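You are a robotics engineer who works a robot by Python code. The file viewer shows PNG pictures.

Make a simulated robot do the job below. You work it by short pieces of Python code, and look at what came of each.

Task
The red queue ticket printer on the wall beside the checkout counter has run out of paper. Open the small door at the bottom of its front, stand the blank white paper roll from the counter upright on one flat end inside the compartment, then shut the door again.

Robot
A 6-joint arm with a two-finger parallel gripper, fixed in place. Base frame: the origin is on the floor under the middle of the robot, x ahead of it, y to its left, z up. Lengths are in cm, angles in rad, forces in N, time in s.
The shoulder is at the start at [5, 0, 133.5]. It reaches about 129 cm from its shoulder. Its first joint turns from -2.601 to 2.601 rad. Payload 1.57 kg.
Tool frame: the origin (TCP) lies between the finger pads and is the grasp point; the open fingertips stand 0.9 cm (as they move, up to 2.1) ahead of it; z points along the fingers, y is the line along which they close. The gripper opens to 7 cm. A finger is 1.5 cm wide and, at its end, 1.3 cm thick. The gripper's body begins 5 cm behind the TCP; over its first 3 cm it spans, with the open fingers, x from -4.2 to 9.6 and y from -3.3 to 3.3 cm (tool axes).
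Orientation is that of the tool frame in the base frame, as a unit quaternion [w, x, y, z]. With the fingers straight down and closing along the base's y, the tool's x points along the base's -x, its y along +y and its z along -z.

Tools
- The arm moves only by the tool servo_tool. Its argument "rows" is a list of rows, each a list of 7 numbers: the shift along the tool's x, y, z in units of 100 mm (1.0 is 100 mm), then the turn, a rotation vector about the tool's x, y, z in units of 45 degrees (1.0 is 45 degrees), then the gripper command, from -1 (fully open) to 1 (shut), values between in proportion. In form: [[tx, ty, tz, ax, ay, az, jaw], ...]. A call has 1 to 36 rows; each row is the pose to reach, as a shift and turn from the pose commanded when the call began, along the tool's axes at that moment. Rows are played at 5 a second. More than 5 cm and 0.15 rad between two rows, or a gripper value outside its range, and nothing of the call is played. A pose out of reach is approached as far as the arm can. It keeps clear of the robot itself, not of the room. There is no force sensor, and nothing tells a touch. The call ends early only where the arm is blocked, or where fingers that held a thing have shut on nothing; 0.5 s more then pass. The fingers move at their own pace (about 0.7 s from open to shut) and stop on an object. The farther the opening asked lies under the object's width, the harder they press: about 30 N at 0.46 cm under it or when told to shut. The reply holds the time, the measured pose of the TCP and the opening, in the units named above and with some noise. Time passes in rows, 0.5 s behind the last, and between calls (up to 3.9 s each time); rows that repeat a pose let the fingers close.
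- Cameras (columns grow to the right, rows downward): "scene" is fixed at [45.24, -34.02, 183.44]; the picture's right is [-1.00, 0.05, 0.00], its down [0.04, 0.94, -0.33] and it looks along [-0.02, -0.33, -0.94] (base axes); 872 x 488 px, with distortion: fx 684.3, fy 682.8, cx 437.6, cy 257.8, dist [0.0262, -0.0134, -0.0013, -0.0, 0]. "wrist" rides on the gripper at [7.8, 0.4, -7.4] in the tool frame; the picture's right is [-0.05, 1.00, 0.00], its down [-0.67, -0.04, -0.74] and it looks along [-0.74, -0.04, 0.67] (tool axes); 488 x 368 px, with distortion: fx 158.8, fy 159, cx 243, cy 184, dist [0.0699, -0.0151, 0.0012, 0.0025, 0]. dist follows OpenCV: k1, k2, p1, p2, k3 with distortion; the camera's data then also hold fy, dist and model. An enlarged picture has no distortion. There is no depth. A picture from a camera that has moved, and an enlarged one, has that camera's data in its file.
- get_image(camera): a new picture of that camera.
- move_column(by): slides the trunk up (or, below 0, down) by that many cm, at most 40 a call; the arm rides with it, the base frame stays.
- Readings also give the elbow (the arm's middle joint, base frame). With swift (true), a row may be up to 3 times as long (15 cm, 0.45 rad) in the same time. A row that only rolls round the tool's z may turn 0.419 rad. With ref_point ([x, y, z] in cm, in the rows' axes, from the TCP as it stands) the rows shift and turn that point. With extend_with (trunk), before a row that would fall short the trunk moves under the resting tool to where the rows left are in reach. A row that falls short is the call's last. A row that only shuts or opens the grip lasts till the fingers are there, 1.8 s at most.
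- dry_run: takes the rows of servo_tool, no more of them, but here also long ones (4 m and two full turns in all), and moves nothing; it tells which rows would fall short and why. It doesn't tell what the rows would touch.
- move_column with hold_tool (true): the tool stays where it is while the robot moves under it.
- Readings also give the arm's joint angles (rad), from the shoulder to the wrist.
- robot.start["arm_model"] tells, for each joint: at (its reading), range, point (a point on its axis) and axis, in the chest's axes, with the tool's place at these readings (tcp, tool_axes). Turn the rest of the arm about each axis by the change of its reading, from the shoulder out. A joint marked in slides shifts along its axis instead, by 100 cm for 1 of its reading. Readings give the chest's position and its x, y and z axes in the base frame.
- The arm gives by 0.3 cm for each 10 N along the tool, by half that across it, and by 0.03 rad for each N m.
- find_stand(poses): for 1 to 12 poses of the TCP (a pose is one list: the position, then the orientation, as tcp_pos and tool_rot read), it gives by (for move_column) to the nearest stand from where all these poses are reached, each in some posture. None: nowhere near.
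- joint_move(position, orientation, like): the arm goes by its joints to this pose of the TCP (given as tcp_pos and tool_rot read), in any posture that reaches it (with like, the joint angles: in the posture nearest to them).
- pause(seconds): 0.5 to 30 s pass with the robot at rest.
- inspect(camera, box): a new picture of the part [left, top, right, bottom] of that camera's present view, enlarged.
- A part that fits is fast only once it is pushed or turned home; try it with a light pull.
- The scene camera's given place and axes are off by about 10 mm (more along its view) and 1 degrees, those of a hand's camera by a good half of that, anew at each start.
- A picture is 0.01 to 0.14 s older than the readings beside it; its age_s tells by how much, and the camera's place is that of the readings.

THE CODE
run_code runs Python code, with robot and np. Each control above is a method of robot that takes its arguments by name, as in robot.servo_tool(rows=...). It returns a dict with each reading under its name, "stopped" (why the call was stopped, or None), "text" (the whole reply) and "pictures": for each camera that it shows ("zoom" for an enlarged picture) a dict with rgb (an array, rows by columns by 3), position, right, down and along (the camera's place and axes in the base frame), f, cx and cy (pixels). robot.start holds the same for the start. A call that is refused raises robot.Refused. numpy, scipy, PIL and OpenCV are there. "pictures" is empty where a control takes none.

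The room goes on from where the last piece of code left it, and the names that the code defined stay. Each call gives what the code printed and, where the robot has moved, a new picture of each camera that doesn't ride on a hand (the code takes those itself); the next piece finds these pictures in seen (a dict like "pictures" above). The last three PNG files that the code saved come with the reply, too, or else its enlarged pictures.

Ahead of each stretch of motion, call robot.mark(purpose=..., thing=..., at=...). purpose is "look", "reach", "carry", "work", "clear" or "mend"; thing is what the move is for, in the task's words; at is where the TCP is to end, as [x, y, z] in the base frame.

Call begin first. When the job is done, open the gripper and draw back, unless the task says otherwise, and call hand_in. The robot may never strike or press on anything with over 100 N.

Request:
begin()

```text
The code runs in /workdir/runs/start0.
time: 0.0
tcp_pos: [11.04, -64.22, 114.8]
tool_rot: [-0.001, 0.0, 1.0, 0.0]
finger_gap: 6.96
joint angles: [1.478, 0.0, 0.082, 0.082, 0.0, -1.571, -1.478]
elbow: [9.82, -54.03, 133.79]
trunk travel left (down, up): [-83.0, 14.0]
chest position: [0.01, -0.06, 133.34]
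chest axes: [[1.0, 0.0, 0.0002], [0.0, 1.0, 0.0], [-0.0002, 0.0, 1.0]]
at 0 s; pictures: scene
```

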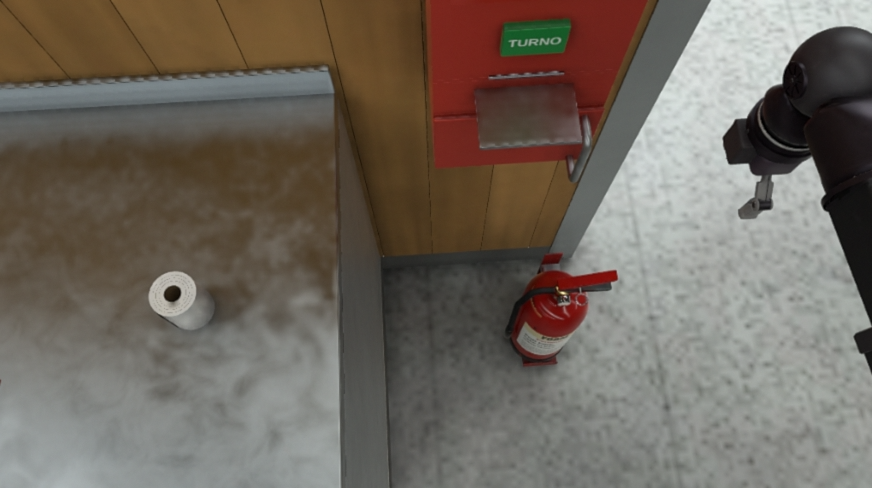

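```python
import json
print({k:v for k,v in robot.start.items() if k not in('pictures',)})
for k,p in robot.start['pictures'].items(): print(k,{a:b for a,b in p.items() if a!='rgb'})
from PIL import Image
w=robot.get_image(camera='wrist')
p=w['pictures']['wrist']; print({a:b for a,b in p.items() if a!='rgb'})
Image.fromarray(p['rgb']).resize((976,736),Image.LANCZOS).save('w0.png')
z=robot.inspect(camera='scene',box=[410,0,670,200])
Image.fromarray(z['pictures']['zoom']['rgb']).save('z0.png')
print({a:b for a,b in z['pictures']['zoom'].items() if a!='rgb'})
z1=robot.inspect(camera='scene',box=[130,250,240,350])
Image.fromarray(z1['pictures']['zoom']['rgb']).save('z1.png')
print({a:b for a,b in z1['pictures']['zoom'].items() if a!='rgb'})
```

```text
{'stopped': None, 'text': 'time: 0.0\ntcp_pos: [11.04, -64.22, 114.8]\ntool_rot: [-0.001, 0.0, 1.0, 0.0]\nfinger_gap: 6.96\njoint angles: [1.478, 0.0, 0.082, 0.082, 0.0, -1.571, -1.478]\nelbow: [9.82, -54.03, 133.79]\ntrunk travel left (down, up): [-83.0, 14.0]\nchest position: [0.01, -0.06, 133.34]\nchest axes: [[1.0, 0.0, 0.0002], [0.0, 1.0, 0.0], [-0.0002, 0.0, 1.0]]', 'time': 0.0, 'tcp_pos': [11.04, -64.22, 114.8], 'tool_rot': [-0.001, 0.0, 1.0, 0.0], 'finger_gap': 6.96, 'joint angles': [1.478, 0.0, 0.082, 0.082, 0.0, -1.571, -1.478], 'elbow': [9.82, -54.03, 133.79], 'trunk travel left (down, up)': [-83.0, 14.0], 'chest position': [0.01, -0.06, 133.34], 'chest axes': [[1.0, 0.0, 0.0002], [0.0, 1.0, 0.0], [-0.0002, 0.0, 1.0]], 'arm_model': {'at': [1.47812, 0.00017, 0.08255, 0.08255, 0.0, -1.57062, -1.47812], 'range': [[-2.56563, 2.56563], [0.0, 0.0], [0.0, 0.31416], [0.0, 0.31416], [-2.86234, 2.86234], [-2.00713, 2.00713], [-3.00197, 3.00197]], 'point': [[5.03, 0.0, -10.99], [5.03, 0.01, 0.01], [9.13, -44.06, 0.02], [10.08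, -54.26, 0.02], [10.08, -54.26, 0.02], [11.0, -64.22, 0.02], [11.0, -64.22, -6.48]], 'axis': [[-0.0002, 0.0, -1.0], [0.0, 0.0, 0.0], [0.0926, -0.9957, 0.0], [0.0926, -0.9957, 0.0], [0.0926, -0.9957, 0.0], [-0.9957, -0.0926, 0.0003], [-0.0002, -0.0003, -1.0]], 'slides': [False, False, True, True, False, False, False], 'tcp': [11.0, -64.22, -18.59], 'tool_axes': [[-1.0, 0.0, 0.0002], [0.0, 1.0, -0.0003], [-0.0002, -0.0003, -1.0]]}}
scene {'position': array([ 45.24, -34.02, 183.44]), 'right': array([-0.9989,  0.0459,  0.    ]), 'down': array([ 0.0433,  0.9425, -0.3315]), 'along': array([-0.0152, -0.3312, -0.9435]), 'f': 684.3, 'cx': 437.6, 'cy': 257.8, 'fy': 682.8, 'dist': array([ 0.0262, -0.0134, -0.0013, -0.    ,  0.    ]), 'model': 'radial', 'age_s': 0.084}
wrist {'position': array([  3.07, -63.88, 122.15]), 'right': array([0.0533, 0.9986, 0.001 ]), 'down': array([ 0.6661, -0.0362,  0.745 ]), 'along': array([ 0.744, -0.039, -0.667]), 'f': 158.8, 'cx': 243.0, 'cy': 184.0, 'fy': 159.0, 'dist': array([ 0.0699, -0.0151,  0.0012,  0.0025,  0.    ]), 'model': 'radial', 'age_s': 0.105}
{'position': array([  3.07, -63.88, 122.15]), 'right': array([0.0533, 0.9986, 0.001 ]), 'down': array([ 0.6661, -0.0362,  0.745 ]), 'along': array([ 0.744, -0.039, -0.667]), 'f': 158.8, 'cx': 243.0, 'cy': 184.0, 'fy': 159.0, 'dist': array([ 0.0699, -0.0151,  0.0012,  0.0025,  0.    ]), 'model': 'radial', 'age_s': 0.105}
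{'position': array([ 45.24, -34.02, 183.44]), 'right': array([-0.9989,  0.0459,  0.    ]), 'down': array([ 0.0433,  0.9425, -0.3315]), 'along': array([-0.0152, -0.3312, -0.9435]), 'f': 1671.7, 'cx': 186.6, 'cy': 627.9, 'age_s': 0.084}
{'position': array([ 45.24, -34.02, 183.44]), 'right': array([-0.9989,  0.0459,  0.    ]), 'down': array([ 0.0433,  0.9425, -0.3315]), 'along': array([-0.0152, -0.3312, -0.9435]), 'f': 3333.5, 'cx': 1661.8, 'cy': 37.7, 'age_s': 0.084}
at 0 s; pictures: w0.png, z0.png, z1.png
```

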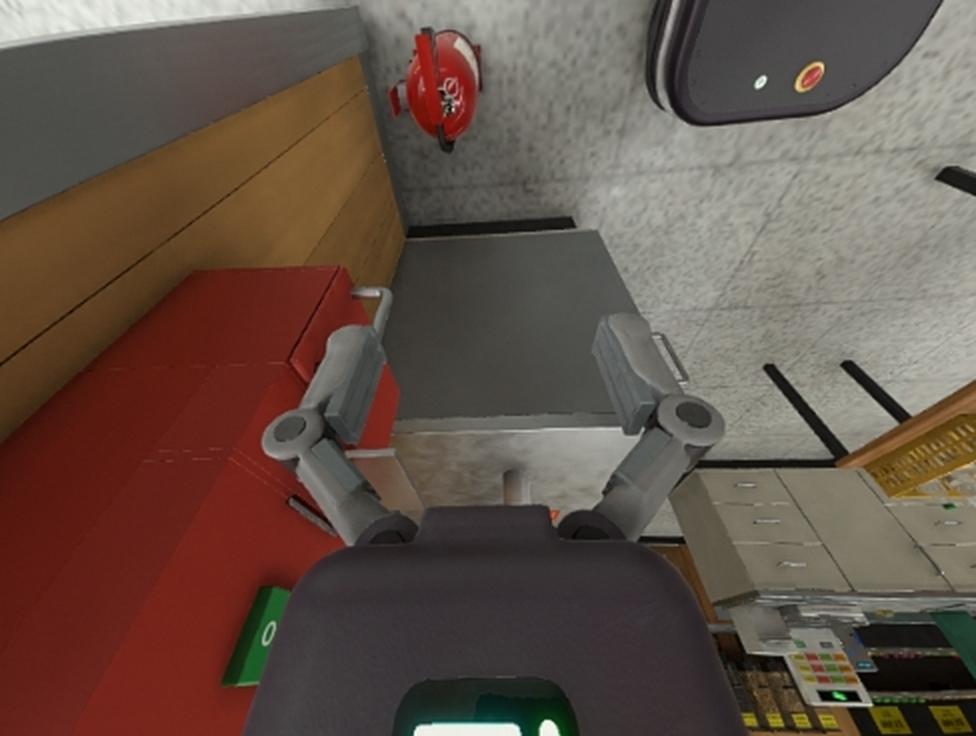

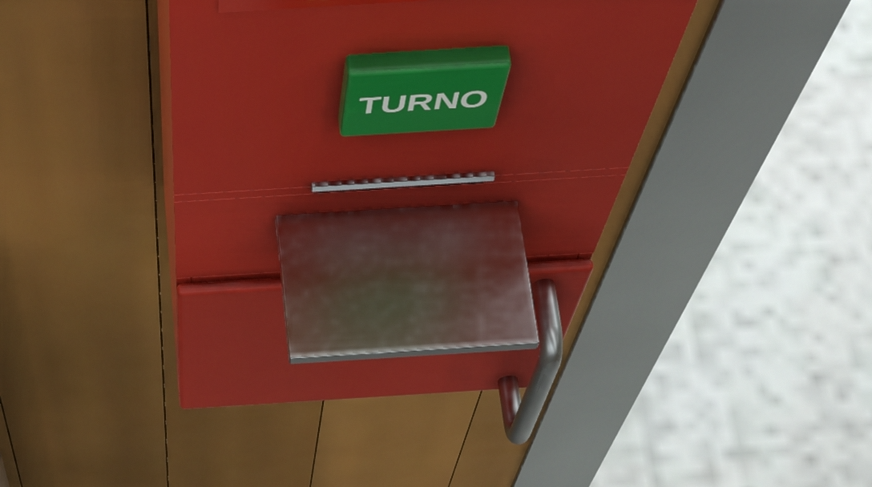

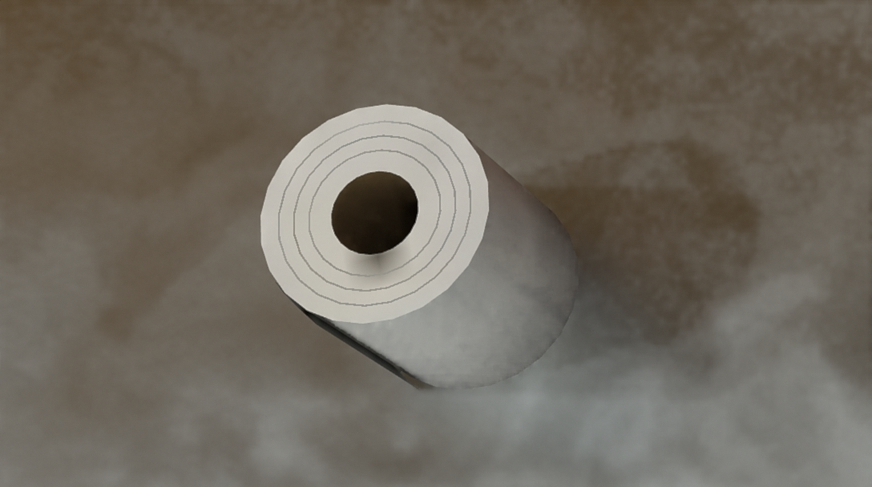

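```python
import cv2
from scipy.spatial.transform import Rotation as R
def ray(p,u,v):
    if 'dist' in p and p['dist'] is not None:
        K=np.array([[p['f'],0,p['cx']],[0,p.get('fy',p['f']),p['cy']],[0,0,1]])
        x,y=cv2.undistortPointsIter(np.array([[[u,v]]],float),K,np.array(p['dist'],float),None,None,(3,100,1e-9))[0,0]
    else:
        x=(u-p['cx'])/p['f'];y=(v-p['cy'])/p['f']
    d=np.array(p['along'])+x*np.array(p['right'])+y*np.array(p['down'])
    return np.array(p['position'],float),d/np.linalg.norm(d)
def proj(p,X):
    X=np.atleast_2d(np.array(X,float))-p['position']
    c=np.stack([X@p['right'],X@p['down'],X@p['along']],1)
    K=np.array([[p['f'],0,p['cx']],[0,p.get('fy',p['f']),p['cy']],[0,0,1]])
    return cv2.projectPoints(c,np.zeros(3),np.zeros(3),K,np.array(p.get('dist',np.zeros(5)),float))[0][:,0]
def tri(*rs):
    A=np.zeros((3,3));b=np.zeros(3)
    for o,d in rs:
        M=np.eye(3)-np.outer(d,d);A+=M;b+=M@o
    X=np.linalg.solve(A,b)
    return X.round(2),[round(float(np.linalg.norm(np.cross(X-o,d))),2) for o,d in rs]
def plane(r,ax,val):
    o,d=r;return (o+d*(val-o[ax])/d[ax]).round(2)
def zoom(cam,box,name):
    p=robot.inspect(camera=cam,box=box)['pictures']['zoom'];Image.fromarray(p['rgb']).save(name);return p
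S0=robot.start['pictures']['scene'];W0=p
Z0=z['pictures']['zoom'];Z1=z1['pictures']['zoom']
WZ0=zoom('wrist',[120,110,240,200],'wz0.png')
WZ1=zoom('wrist',[100,190,300,350],'wz1.png')
WZ2=zoom('wrist',[230,205,310,265],'wz2.png')
print(WZ0['rgb'].shape,WZ1['rgb'].shape)
```

```text
(372, 488, 3) (372, 488, 3)
at 0 s; pictures: wz0.png, wz1.png, wz2.png
```

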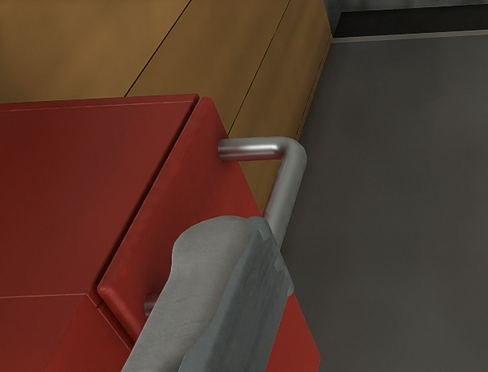

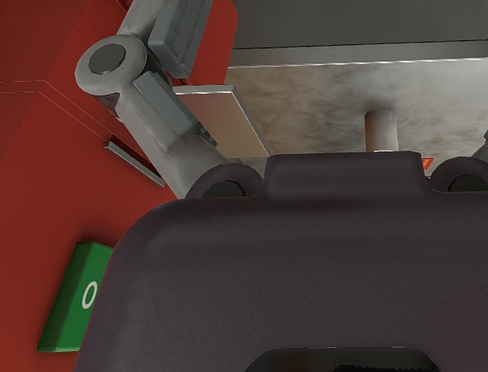

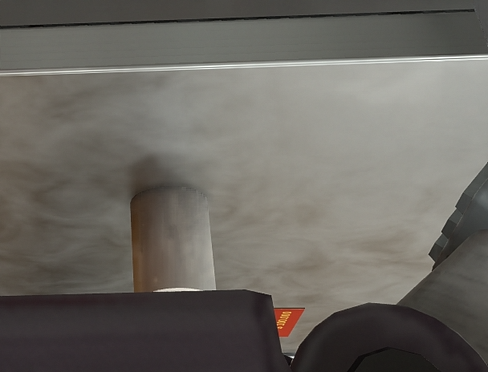

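```python
for n,a,b in [('door top front -x',(Z0,590,268),(WZ0,112,291)),('door bot front -x',(Z0,535,388),(WZ0,213,99)),
 ('handle low base',(Z0,508,382),(WZ0,220,150)),('handle low bend',(Z0,517,433),(WZ0,296,149)),('handle up base',(Z0,546,286),(WZ0,148,305)),
 ('door bot front +x',(Z0,181,407),(WZ0,320,356)),
 ('tray front -x top',(Z0,538,344),(WZ1,233,92)),('tray back -x top',(Z0,517,201),(WZ1,150,93)),
 ('cutter -x',(Z0,494,175),(WZ1,109,144)),('cutter +x',(Z0,312,186),(WZ1,165,184)),
 ('btn -x top front',(Z0,511,57),(WZ1,55,351)),('btn -x bot front',(Z0,495,126),(WZ1,92,243)),
 ('roll bottom',(Z1,472,288),(WZ2,170,202)),
 ]:
    print(n,tri(ray(*a),ray(*b)))
```

```text
door top front -x (array([ 21.39, -80.74, 104.43]), [0.58, 0.58])
door bot front -x (array([ 21.45, -80.83,  90.31]), [0.61, 0.61])
handle low base (array([ 23.47, -80.59,  92.01]), [0.48, 0.48])
handle low bend (array([ 23.4 , -76.56,  92.56]), [0.77, 0.77])
handle up base (array([ 23.51, -80.57, 103.24]), [0.47, 0.47])
door bot front +x (array([ 43.44, -80.46,  90.77]), [0.46, 0.46])
tray front -x top (array([ 26.25, -72.9 , 110.55]), [0.6, 0.6])
tray back -x top (array([ 26.84, -79.77, 110.67]), [1.65, 1.65])
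cutter -x (array([ 28.1 , -81.07, 113.04]), [0.54, 0.54])
cutter +x (array([ 37.04, -80.88, 113.05]), [0.5, 0.5])
btn -x top front (array([ 29.24, -80.34, 122.99]), [0.51, 0.51])
btn -x bot front (array([ 29.06, -80.27, 118.33]), [0.42, 0.42])
roll bottom (array([ 78.67, -60.81,  89.44]), [0.08, 0.08])
at 0 s; pictures: none, as the robot has not moved
```

```python
def q2R(q): return R.from_quat([q[1],q[2],q[3],q[0]])
def R2q(r):
    q=r.as_quat();return [float(q[3]),float(q[0]),float(q[1]),float(q[2])]
def ori(yaw,pitch):
    # yaw from -y toward +x, pitch down; camera up
    a,b=np.radians([yaw,pitch])
    zt=np.array([np.sin(a)*np.cos(b),-np.cos(a)*np.cos(b),-np.sin(b)])
    xt=np.array([np.sin(a)*np.sin(b),-np.cos(a)*np.sin(b),np.cos(b)])
    return R.from_matrix(np.stack([xt,np.cross(zt,xt),zt],1))
def mkrows(p0,r0,poses):
    out=[]
    for P,Rr,j in poses:
        t=r0.inv().apply(np.array(P,float)-p0)/10
        a=(r0.inv()*Rr).as_rotvec()/(np.pi/4)
        out.append([*map(float,t),*map(float,a),float(j)])
    return out
st=robot.start
p0=np.array(st['tcp_pos']);r0=q2R(st['tool_rot'])
for dz in (-2,-4,-6,-10,4,8):
    print(dz,robot.dry_run(rows=mkrows(p0,r0,[(p0+[0,0,dz],r0,-1)]))['text'])
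for P,o in [([23.4,-76.5,97.5],ori(0,10)),([45,-61,97.5],ori(-50,10)),([78.7,-60.8,94.5],ori(30,10)),([32,-85.5,96],ori(0,10))]:
    print(robot.find_stand(poses=[[*P,*R2q(o)]])['text'])
print('printer back',plane(ray(W0,96,135.5),0,21.4))
for uv in [(334,95),(341,487),(0,113)]: print('counter',plane(ray(S0,*uv),2,89.4))
for uv in [(383,268),(548,259),(572,260)]: print('floor',plane(ray(S0,*uv),2,0))
ZG=zoom('scene',[700,20,872,240],'zg.png')
```

```text
-2 would fall short: row 1 (row 1: the arm can't take that pose from this posture; short by 2.0 cm and 0.0 rad; no clear posture reaches the last pose from here; with extend_with the robot looks for a place from which the rows are in reach)
-4 would fall short: row 1 (row 1: the arm can't take that pose from this posture; short by 3.9 cm and 0.0 rad; no clear posture reaches the last pose from here; with extend_with the robot looks for a place from which the rows are in reach)
-6 would fall short: row 1 (row 1: the arm can't take that pose from this posture; short by 6.0 cm and 0.0 rad; no clear posture reaches the last pose from here; with extend_with the robot looks for a place from which the rows are in reach)
-10 would fall short: row 1 (row 1: the arm can't take that pose from this posture; short by 10.0 cm and 0.0 rad; the last pose is in reach with the trunk moved by -10.0 cm; with extend_with the robot looks for a place from which the rows are in reach)
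4 would fall short: row 1 (row 1: the arm can't take that pose from this posture; short by 4.1 cm and 0.0 rad; no clear posture reaches the last pose from here; with extend_with the robot looks for a place from which the rows are in reach)
8 would fall short: row 1 (row 1: the arm can't take that pose from this posture; short by 8.1 cm and 0.0 rad; no clear posture reaches the last pose from here; with extend_with the robot looks for a place from which the rows are in reach)
by: None
by: None
by: None
by: None
printer back [ 21.4  -97.35  89.76]
counter [ 58.87 -95.16  89.4 ]
counter [ 57.72 -35.97  89.4 ]
counter [110.71 -94.03  89.4 ]
floor [ 57.84 -96.06   0.  ]
floor [ 11.01 -96.61   0.  ]
floor [  4.25 -95.99  -0.  ]
at 0 s; pictures: scene, zg.png
```

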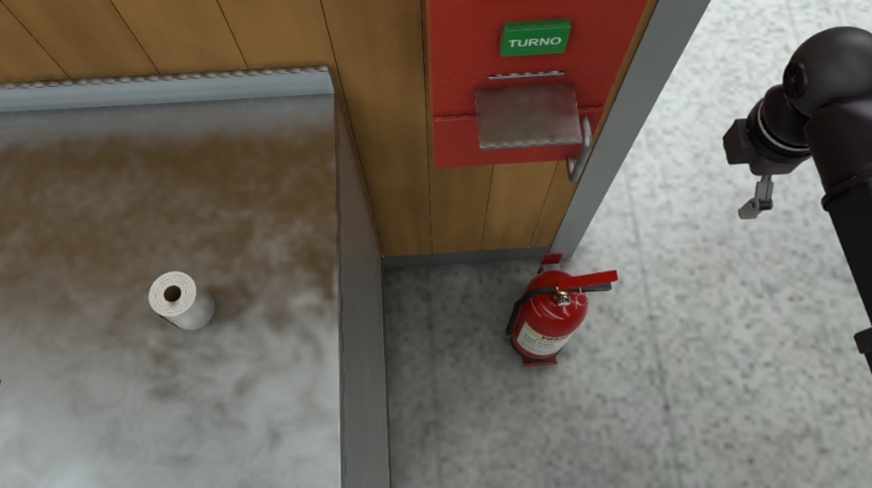

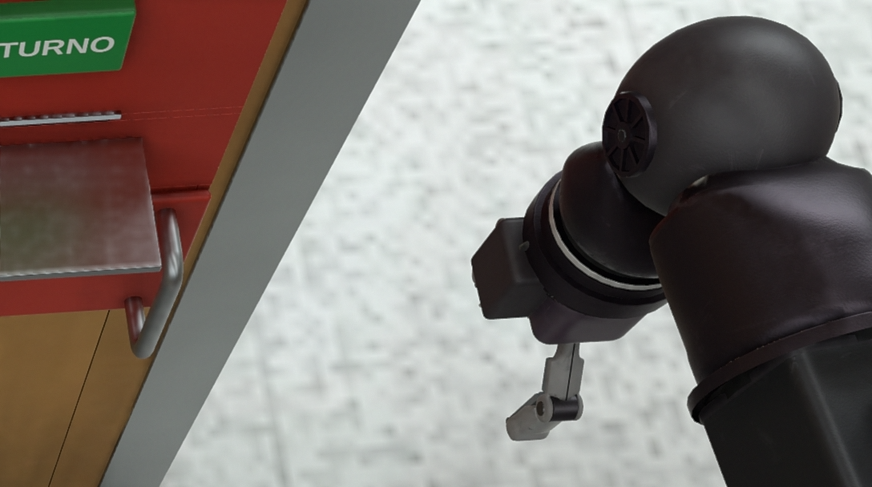

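```python
AM=robot.start['arm_model']
def fk(q,chest=(0.01,-0.06,133.34)):
    P=np.array(AM['tcp'],float);M=np.array(AM['tool_axes'],float).T
    for i in range(6,-1,-1):
        a=np.array(AM['axis'][i]);d=q[i]-AM['at'][i]
        if np.linalg.norm(a)==0: continue
        if AM['slides'][i]: P=P+100*d*a
        else:
            r=R.from_rotvec(a*d);c=np.array(AM['point'][i]);P=c+r.apply(P-c);M=r.as_matrix()@M
    return P+chest,R.from_matrix(M)
from scipy.optimize import least_squares
L=18.6
def ik(P,Rr,q0):
    P=np.array(P,float)
    def full(x): return [x[0],0,x[1],x[1],x[2],x[3],x[4]]
    def f(x):
        p,r=fk(full(x));return np.r_[(p-P)[:2]/20,(r*Rr.inv()).as_rotvec()]
    s=least_squares(f,[q0[0],q0[2],q0[4],q0[5],q0[6]])
    return np.array(full(s.x)).round(3),round(s.cost,6)
for P,o in [([23.4,-76.5,97.5],ori(0,10)),([45,-61,97.5],ori(-50,10)),([78.7,-60.8,94.5],ori(30,10)),([32,-85.5,96],ori(0,10))]:
    print(ik(P,o,st['joint angles']))
    print(robot.find_stand(poses=[[P[0],P[1],133.36-30-L*np.sin(np.radians(10)),*R2q(o)]])['text'])
print(proj(ZG,[[11.04,-64.22,133.36],[11.04,-64.22,114.8],[11.04,-68.3,113.9],[15.24,-64.22,119.8],[15.24,-64.22,122.8]]))
for uv in [(472,262),(481,318),(498,219),(528,318),(532,343)]:
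    print(uv,[plane(ray(ZG,*uv),1,y) for y in (-65.7,-64.2,-62.7)])
# roll
for zt in (96,97.4,99):
    c=plane(ray(Z1,374,213),2,zt)
    print(zt,c,[round(float(np.linalg.norm(plane(ray(Z1,*uv),2,zt)-c)),2) for uv in [(261,225),(489,200),(387,104),(360,323)]])
for zb in (88,89.4,91):
    print(zb,[plane(ray(Z1,*uv),2,zb) for uv in [(578,275),(560,332),(515,374),(460,389)]])
```

```text
(array([ 1.265,  0.   ,  0.065,  0.065, -1.041, -0.351, -2.073]), np.float64(0.0))
by: -30.0
(array([ 0.739,  0.   ,  0.125,  0.125, -1.395, -1.703, -1.547]), np.float64(0.0))
by: -30.0
(array([ 0.608,  0.   ,  0.153,  0.153, -1.178, -0.471, -1.924]), np.float64(0.0))
by: -30.0
(array([ 1.189,  0.   ,  0.122,  0.122, -1.129, -0.418, -1.979]), np.float64(0.0))
by: -30.0
[[704.39219048 174.24086798]
 [503.51697382 380.41805868]
 [481.01774666 314.86400357]
 [457.87988848 338.69845495]
 [483.69030578 308.50256289]]
(472, 262) [array([ 16.13, -65.7 , 124.41]), array([ 17.51, -64.2 , 127.2 ]), array([ 18.89, -62.7 , 130.  ])]
(481, 318) [array([ 13.51, -65.7 , 118.85]), array([ 15.01, -64.2 , 121.91]), array([ 16.52, -62.7 , 124.96])]
(498, 219) [array([ 16.48, -65.7 , 128.04]), array([ 17.84, -64.2 , 130.67]), array([ 19.2 , -62.7 , 133.29])]
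(528, 318) [array([ 11.18, -65.7 , 118.64]), array([ 12.8 , -64.2 , 121.71]), array([ 14.41, -62.7 , 124.78])]
(532, 343) [array([  9.79, -65.7 , 115.85]), array([ 11.47, -64.2 , 119.05]), array([ 13.14, -62.7 , 122.25])]
96 [ 79.18 -61.26  96.  ] [3.06, 3.12, 3.13, 3.09]
97.4 [ 78.64 -60.82  97.4 ] [3.01, 3.07, 3.09, 3.03]
99 [ 78.01 -60.33  99.  ] [2.96, 3.01, 3.02, 2.99]
88 [array([ 76.09, -61.56,  88.  ]), array([ 76.52, -59.84,  88.  ]), array([ 77.75, -58.63,  88.  ]), array([ 79.33, -58.25,  88.  ])]
89.4 [array([ 75.64, -61.15,  89.4 ]), array([ 76.06, -59.46,  89.4 ]), array([ 77.28, -58.27,  89.4 ]), array([ 78.83, -57.9 ,  89.4 ])]
91 [array([ 75.12, -60.69,  91.  ]), array([ 75.53, -59.03,  91.  ]), array([ 76.73, -57.86,  91.  ]), array([ 78.26, -57.49,  91.  ])]
at 0 s; pictures: scene
```

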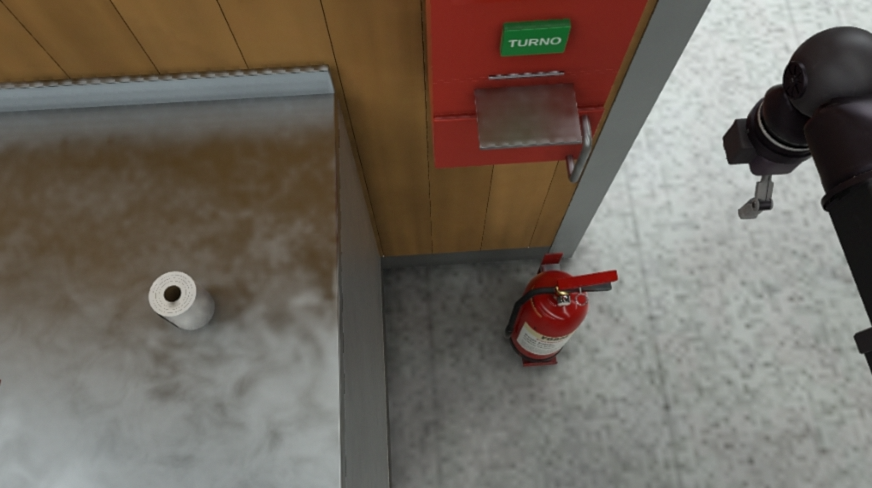

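```python
PITCH=5
def show(r):
    print(r['stopped'],'t',r['time'],'tcp',r['tcp_pos'],'q',r['tool_rot'],'gap',r['finger_gap'],'j',r['joint angles'],'chest',r['chest position'])
def snap(name,up=2):
    r=robot.get_image(camera='wrist');p=r['pictures']['wrist'];p['read']={k:v for k,v in r.items() if k!='pictures'}
    Image.fromarray(p['rgb']).resize((488*up,368*up),Image.LANCZOS).save(name);return p
P=[23.4,-66.5,133.36-L*np.sin(np.radians(PITCH))];o=ori(0,PITCH)
ql,_=ik(P,o,st['joint angles']);print(ql)
robot.mark(purpose='reach',thing='small door of the ticket printer',at=[23.4,-66.5,97.5])
r=robot.joint_move(position=P,orientation=R2q(o),like=[float(x) for x in ql]);show(r)
rA=r
W1=snap('w1.png'); S1=robot.get_image(camera='scene')['pictures']['scene']
ZA=zoom('scene',[600,0,872,300],'za.png')
```

```text
[ 1.205  0.     0.017  0.017 -1.331 -0.376 -1.794]
None t 3.0 tcp [23.5, -66.48, 131.89] q [0.477, 0.523, -0.52, 0.478] gap 6.96 j [1.204, 0.0, 0.017, 0.017, -1.325, -0.372, -1.801] chest [0.02, -0.06, 133.34]
at 3 s; pictures: scene, w1.png, za.png
```

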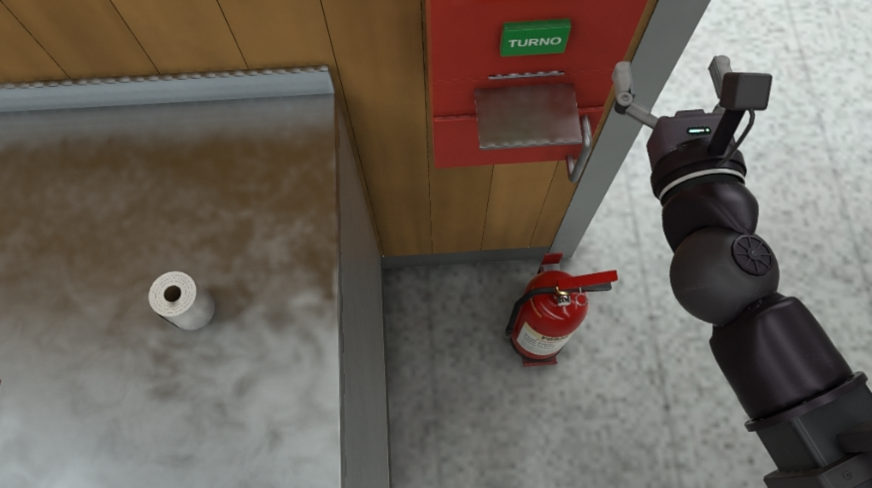

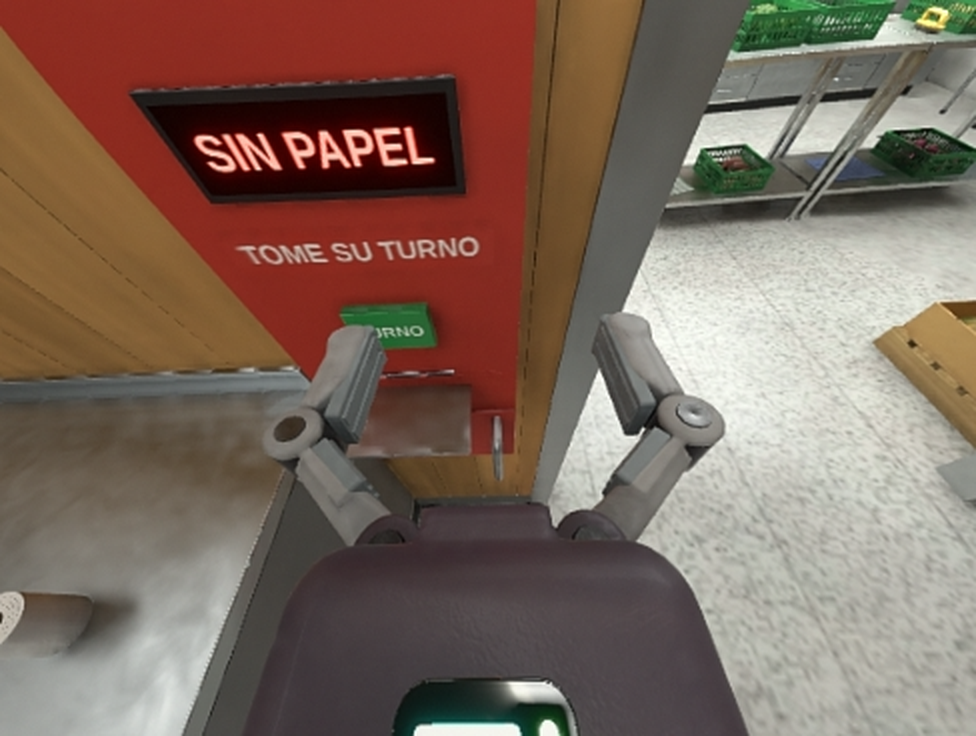

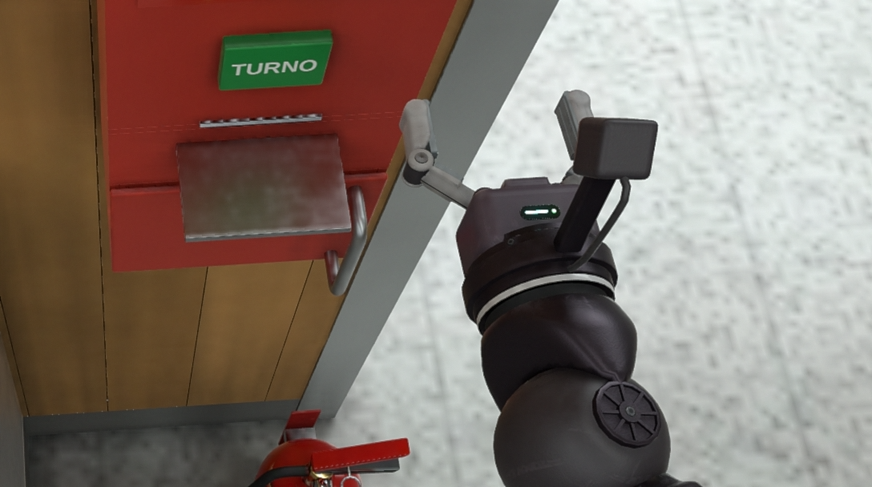

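```python
WA1=zoom('wrist',[160,140,280,250],'wa1.png')
WA2=zoom('wrist',[0,275,80,345],'wa2.png')
ZA2=zoom('scene',[600,40,800,210],'za2.png')
```

```text
at 3 s; pictures: wa1.png, wa2.png, za2.png
```

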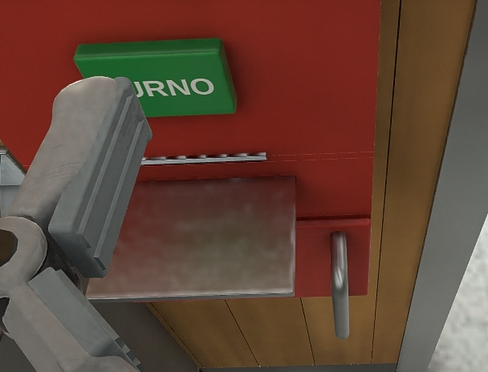

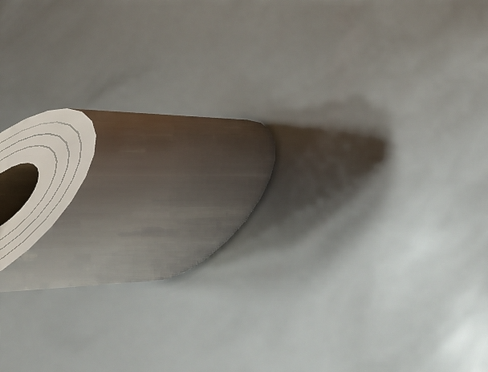

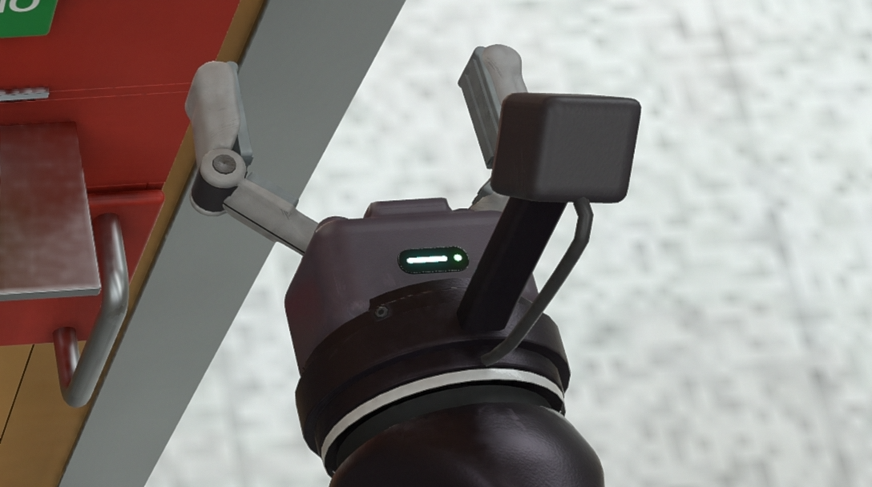

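```python
r=robot.move_column(by=-34.3);show(r);rB=r
W2=snap('w2.png'); S2=robot.get_image(camera='scene')['pictures']['scene']
WB1=zoom('wrist',[170,10,330,160],'wb1.png')
ZB=zoom('scene',[500,90,680,260],'zb.png')
```

```text
None t 7.2 tcp [23.48, -66.56, 97.55] q [0.476, 0.523, -0.521, 0.478] gap 6.96 j [1.206, 0.0, 0.017, 0.017, -1.323, -0.372, -1.803] chest [-0.01, 0.18, 99.13]
at 7 s; pictures: scene, w2.png, wb1.png, zb.png
```

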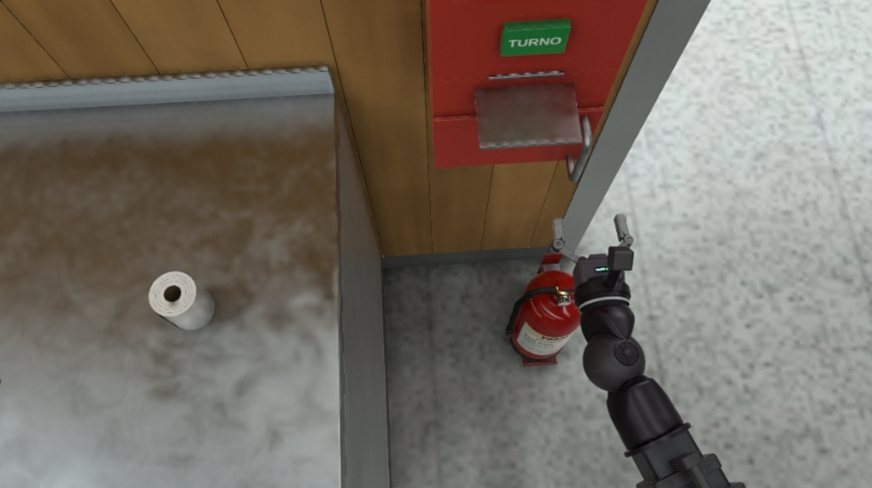

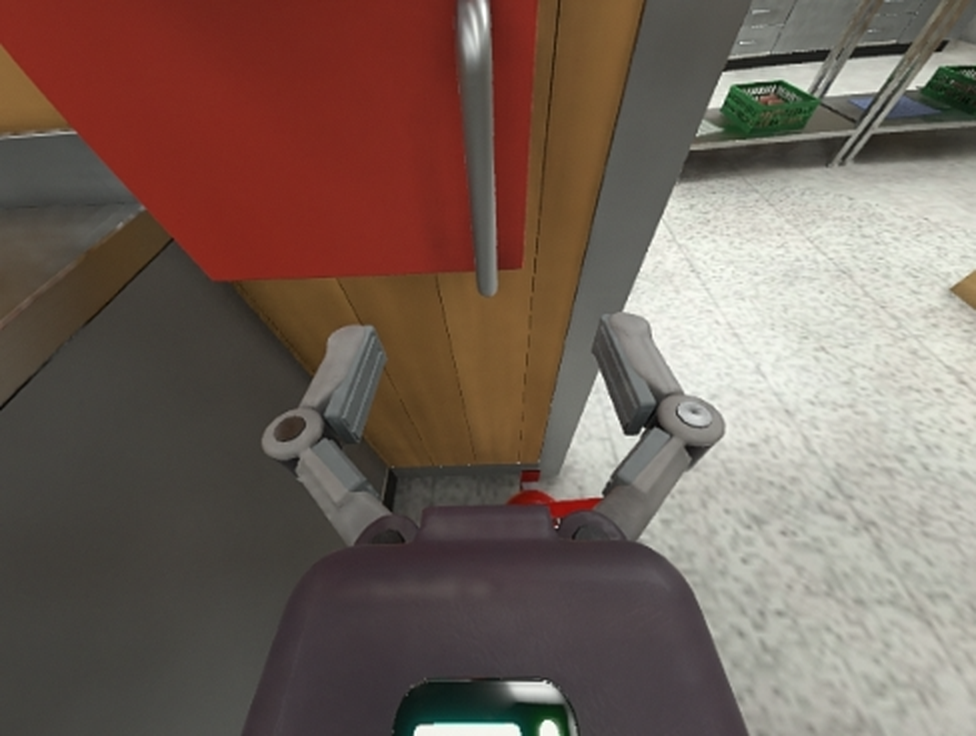

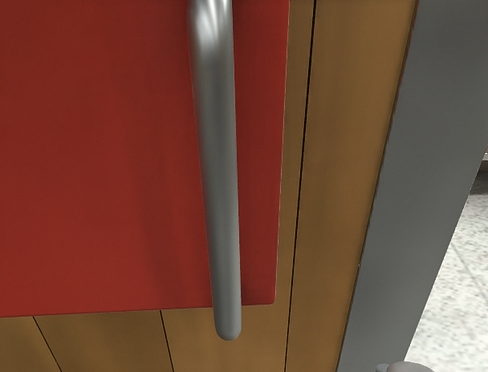

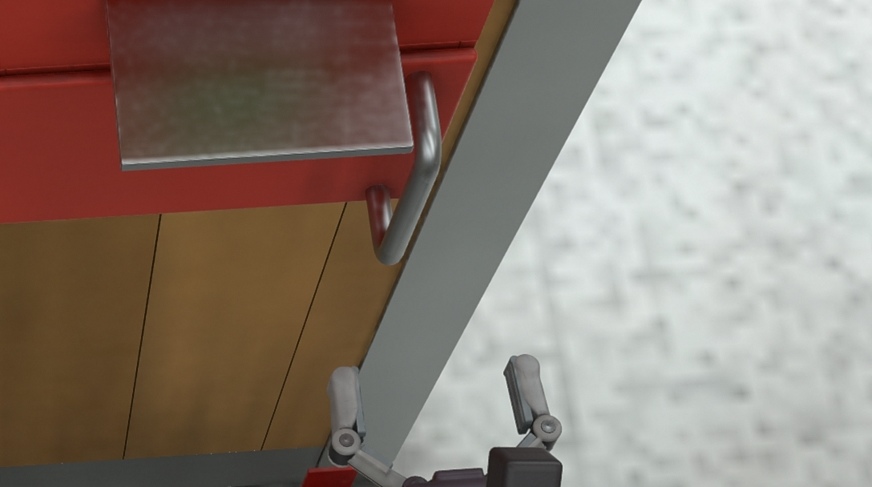

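```python
def tag(p,r,cam): p['_r']=r;p['_cam']=cam
for p_ in (S0,Z0,Z1,ZG): tag(p_,st,'s')
for p_ in (W0,WZ0,WZ1,WZ2): tag(p_,st,'w')
for p_ in (S1,ZA,ZA2): tag(p_,rA,'s')
for p_ in (W1,WA1,WA2): tag(p_,rA,'w')
for p_ in (S2,ZB): tag(p_,rB,'s')
for p_ in (W2,WB1): tag(p_,rB,'w')
h=lambda u,v:((u+.5)/2-.5,(v+.5)/2-.5)
OBS={'DBm':[(WZ0,213,99),(ZB,402,197),(WA1,368,295),(WB1,275,303)],
'DBp':[(Z0,181,407),(WZ0,320,356),(W2,*h(215,281))],
'DTm':[(Z0,591,266),(WZ0,112,293),(WA1,370,223)],
'HL':[(WZ0,294,149),(WA1,342,332),(WB1,228,329),(ZB,388,251)],
'HU':[(ZB,428,158),(WA1,340,277),(W2,*h(474,42))],
'TR':[(Z0,538,344),(WZ1,233,92),(WA1,295,293)],
'CU':[(Z0,494,175),(WA1,266,156),(WZ1,109,144)],
't_KL':[(W1,*h(289,430)),(ZA2,224,163),(ZB,347,439)],
't_KR':[(W1,*h(693,412)),(ZB,548,427)]}
CAL={'s':np.zeros(6),'w':np.zeros(6)}
def cor(p,cal=None):
    c=(cal or CAL)[p['_cam']];M=np.stack([p['right'],p['down'],p['along']],1)
    M2=M@R.from_rotvec(c[3:]).as_matrix();q=dict(p)
    q['position']=p['position']+M@c[:3];q['right'],q['down'],q['along']=M2.T;return q
def t2b(r,X): return np.array(r['tcp_pos'])+q2R(r['tool_rot']).apply(X)
def b2t(r,X): return q2R(r['tool_rot']).inv().apply(np.array(X)-np.array(r['tcp_pos']))
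def BA(verbose=True):
    names=list(OBS);X0=[]
    for n in names:
        X0.append([0.8,5*(1 if n.endswith('R') else -1),-3] if n.startswith('t_') else tri(*[ray(*o) for o in OBS[n]])[0])
    def f(x,rep=False):
        cal={'s':x[:6],'w':x[6:12]};X=x[12:].reshape(-1,3)
        res=list(x[:6]/np.array([.7,.7,1.2,.012,.012,.012]))+list(x[6:12]/np.array([.35,.35,.6,.007,.007,.007]))
        for n,Xi in zip(names,X):
            e=[]
            for p,u,v in OBS[n]:
                Y=t2b(p['_r'],Xi) if n.startswith('t_') else Xi
                d=proj(cor(p,cal),Y)[0]-[u,v];dist=np.linalg.norm(Y-p['position'])
                sig=np.hypot(1.5 if 'dist' not in p else .7,p['f']*0.08/dist);res+=list(d/sig);e.append(d.round(1).tolist())
            if rep: print(n,Xi.round(2),e)
        D=dict(zip(names,X));res+=list((D['t_KL']*[1,-1,1]-D['t_KR'])/0.03)
        return np.array(res)
    s=least_squares(f,np.r_[np.zeros(12),np.ravel(X0)]);f(s.x,verbose)
    CAL['s']=s.x[:6];CAL['w']=s.x[6:12];print(CAL,s.cost)
    return dict(zip(names,s.x[12:].reshape(-1,3)))
PT=BA()
```

```text
DBm [ 21.57 -79.73  90.91] [[-0.4, -0.4], [7.8, -0.2], [-2.5, -1.6], [-5.8, 2.0]]
DBp [ 43.1  -79.67  91.1 ] [[-0.9, 0.3], [1.6, 0.5], [0.6, -0.6]]
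DTm [ 21.36 -79.52 104.64] [[-0.5, 1.2], [-0.5, 0.4], [0.7, -0.5]]
HL [ 23.67 -75.77  92.71] [[-0.2, 0.8], [1.5, -1.3], [1.5, -0.7], [-2.2, 2.4]]
HU [ 23.64 -75.92 102.66] [[-2.1, -5.0], [0.8, 5.2], [0.4, -0.0]]
TR [ 26.16 -72.24 110.14] [[1.1, -0.5], [0.7, -0.7], [-1.3, -0.5]]
CU [ 27.78 -80.05 112.6 ] [[-0.4, 2.1], [0.5, -1.9], [-0.2, 0.2]]
t_KL [ 0.32 -4.58 -2.48] [[-0.2, -1.1], [1.5, 1.4], [-1.9, 0.2]]
t_KR [ 0.32  4.58 -2.47] [[0.5, 1.0], [-2.4, -1.4]]
{'s': array([-1.77463022e-01,  8.05837151e-01,  1.89055900e+00,  6.62309926e-04,
        3.40662153e-03,  2.05313453e-02]), 'w': array([-2.21342690e-01,  1.19082598e-01,  1.21094898e+00, -4.26775834e-03,
       -1.67746220e-04,  5.06067109e-03])} 33.2375421076471
at 7 s; pictures: none, as the robot has not moved
```

```python
ZH=tag(zoom('scene',[415,100,495,175],'zh.png'),rB,'s')
ZH2=tag(zoom('scene',[540,95,630,190],'zh2.png'),rB,'s')
ZH3=tag(zoom('scene',[540,205,650,280],'zh3.png'),rB,'s')
```

```text
at 7 s; pictures: zh.png, zh2.png, zh3.png
```

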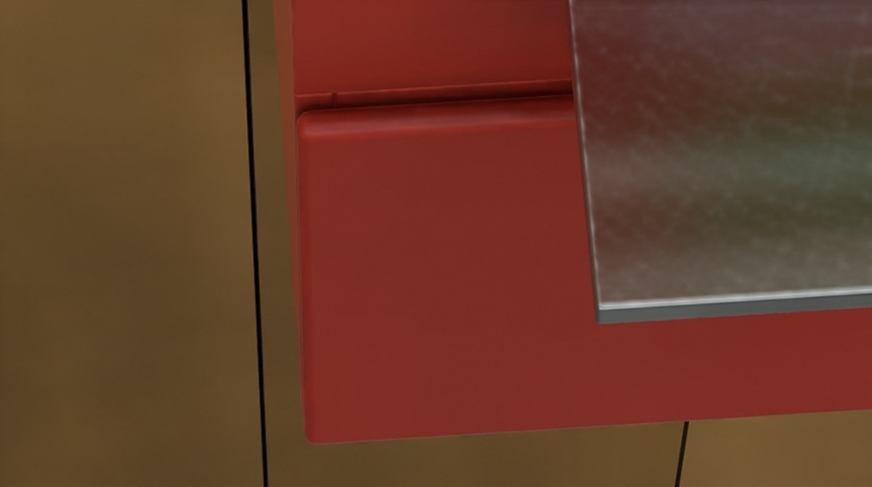

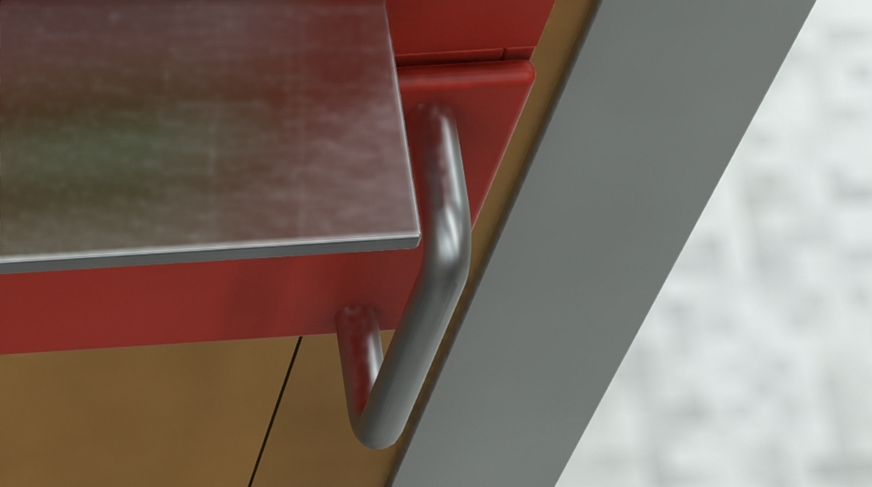

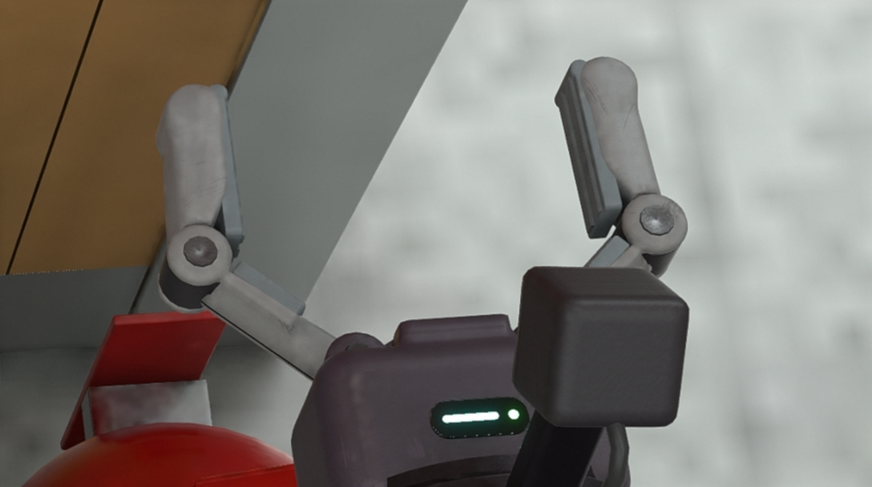

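```python
def wz(box,r,name,up=2):
    p=tag(robot.inspect(camera='wrist',box=box)['pictures']['zoom'],r,'w')
    im=Image.fromarray(p['rgb']);im=im.resize((im.width*up,im.height*up),Image.LANCZOS);im.save(name)
    p['rgb']=np.array(im);p['f']*=up;p['cx']=(p['cx']+.5)*up-.5;p['cy']=(p['cy']+.5)*up-.5
    return p
WB2=wz([95,115,215,240],rB,'wb2.png')
WB3=wz([225,115,375,240],rB,'wb3.png')
WB4=wz([0,40,130,170],rB,'wb4.png')
```

```text
Traceback (most recent call last):
  File "code11", line 6, in <module>
    WB2=wz([95,115,215,240],rB,'wb2.png')
  File "code11", line 3, in wz
    im=Image.fromarray(p['rgb']);im=im.resize((im.width*up,im.height*up),Image.LANCZOS);im.save(name)
                       ~^^^^^^^
TypeError: 'NoneType' object is not subscriptable
at 7 s; pictures: 042_zoom.png
```

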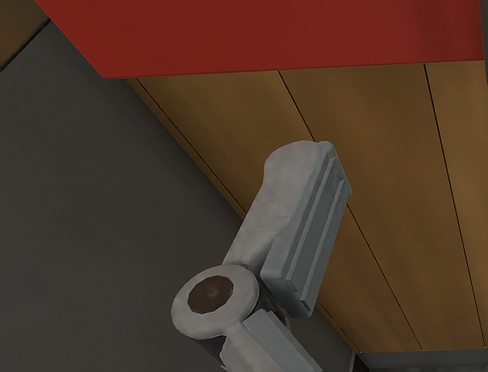

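```python
def tag(p,r,cam):
    p['_r']=r;p['_cam']=cam;return p
ZH=tag(zoom('scene',[415,100,495,175],'zh.png'),rB,'s')
ZH2=tag(zoom('scene',[540,95,630,190],'zh2.png'),rB,'s')
ZH3=tag(zoom('scene',[540,205,650,280],'zh3.png'),rB,'s')
WB2=wz([95,115,215,240],rB,'wb2.png')
WB3=wz([225,115,375,240],rB,'wb3.png')
WB4=wz([0,40,130,170],rB,'wb4.png')
```

```text
at 7 s; pictures: wb2.png, wb3.png, wb4.png
```

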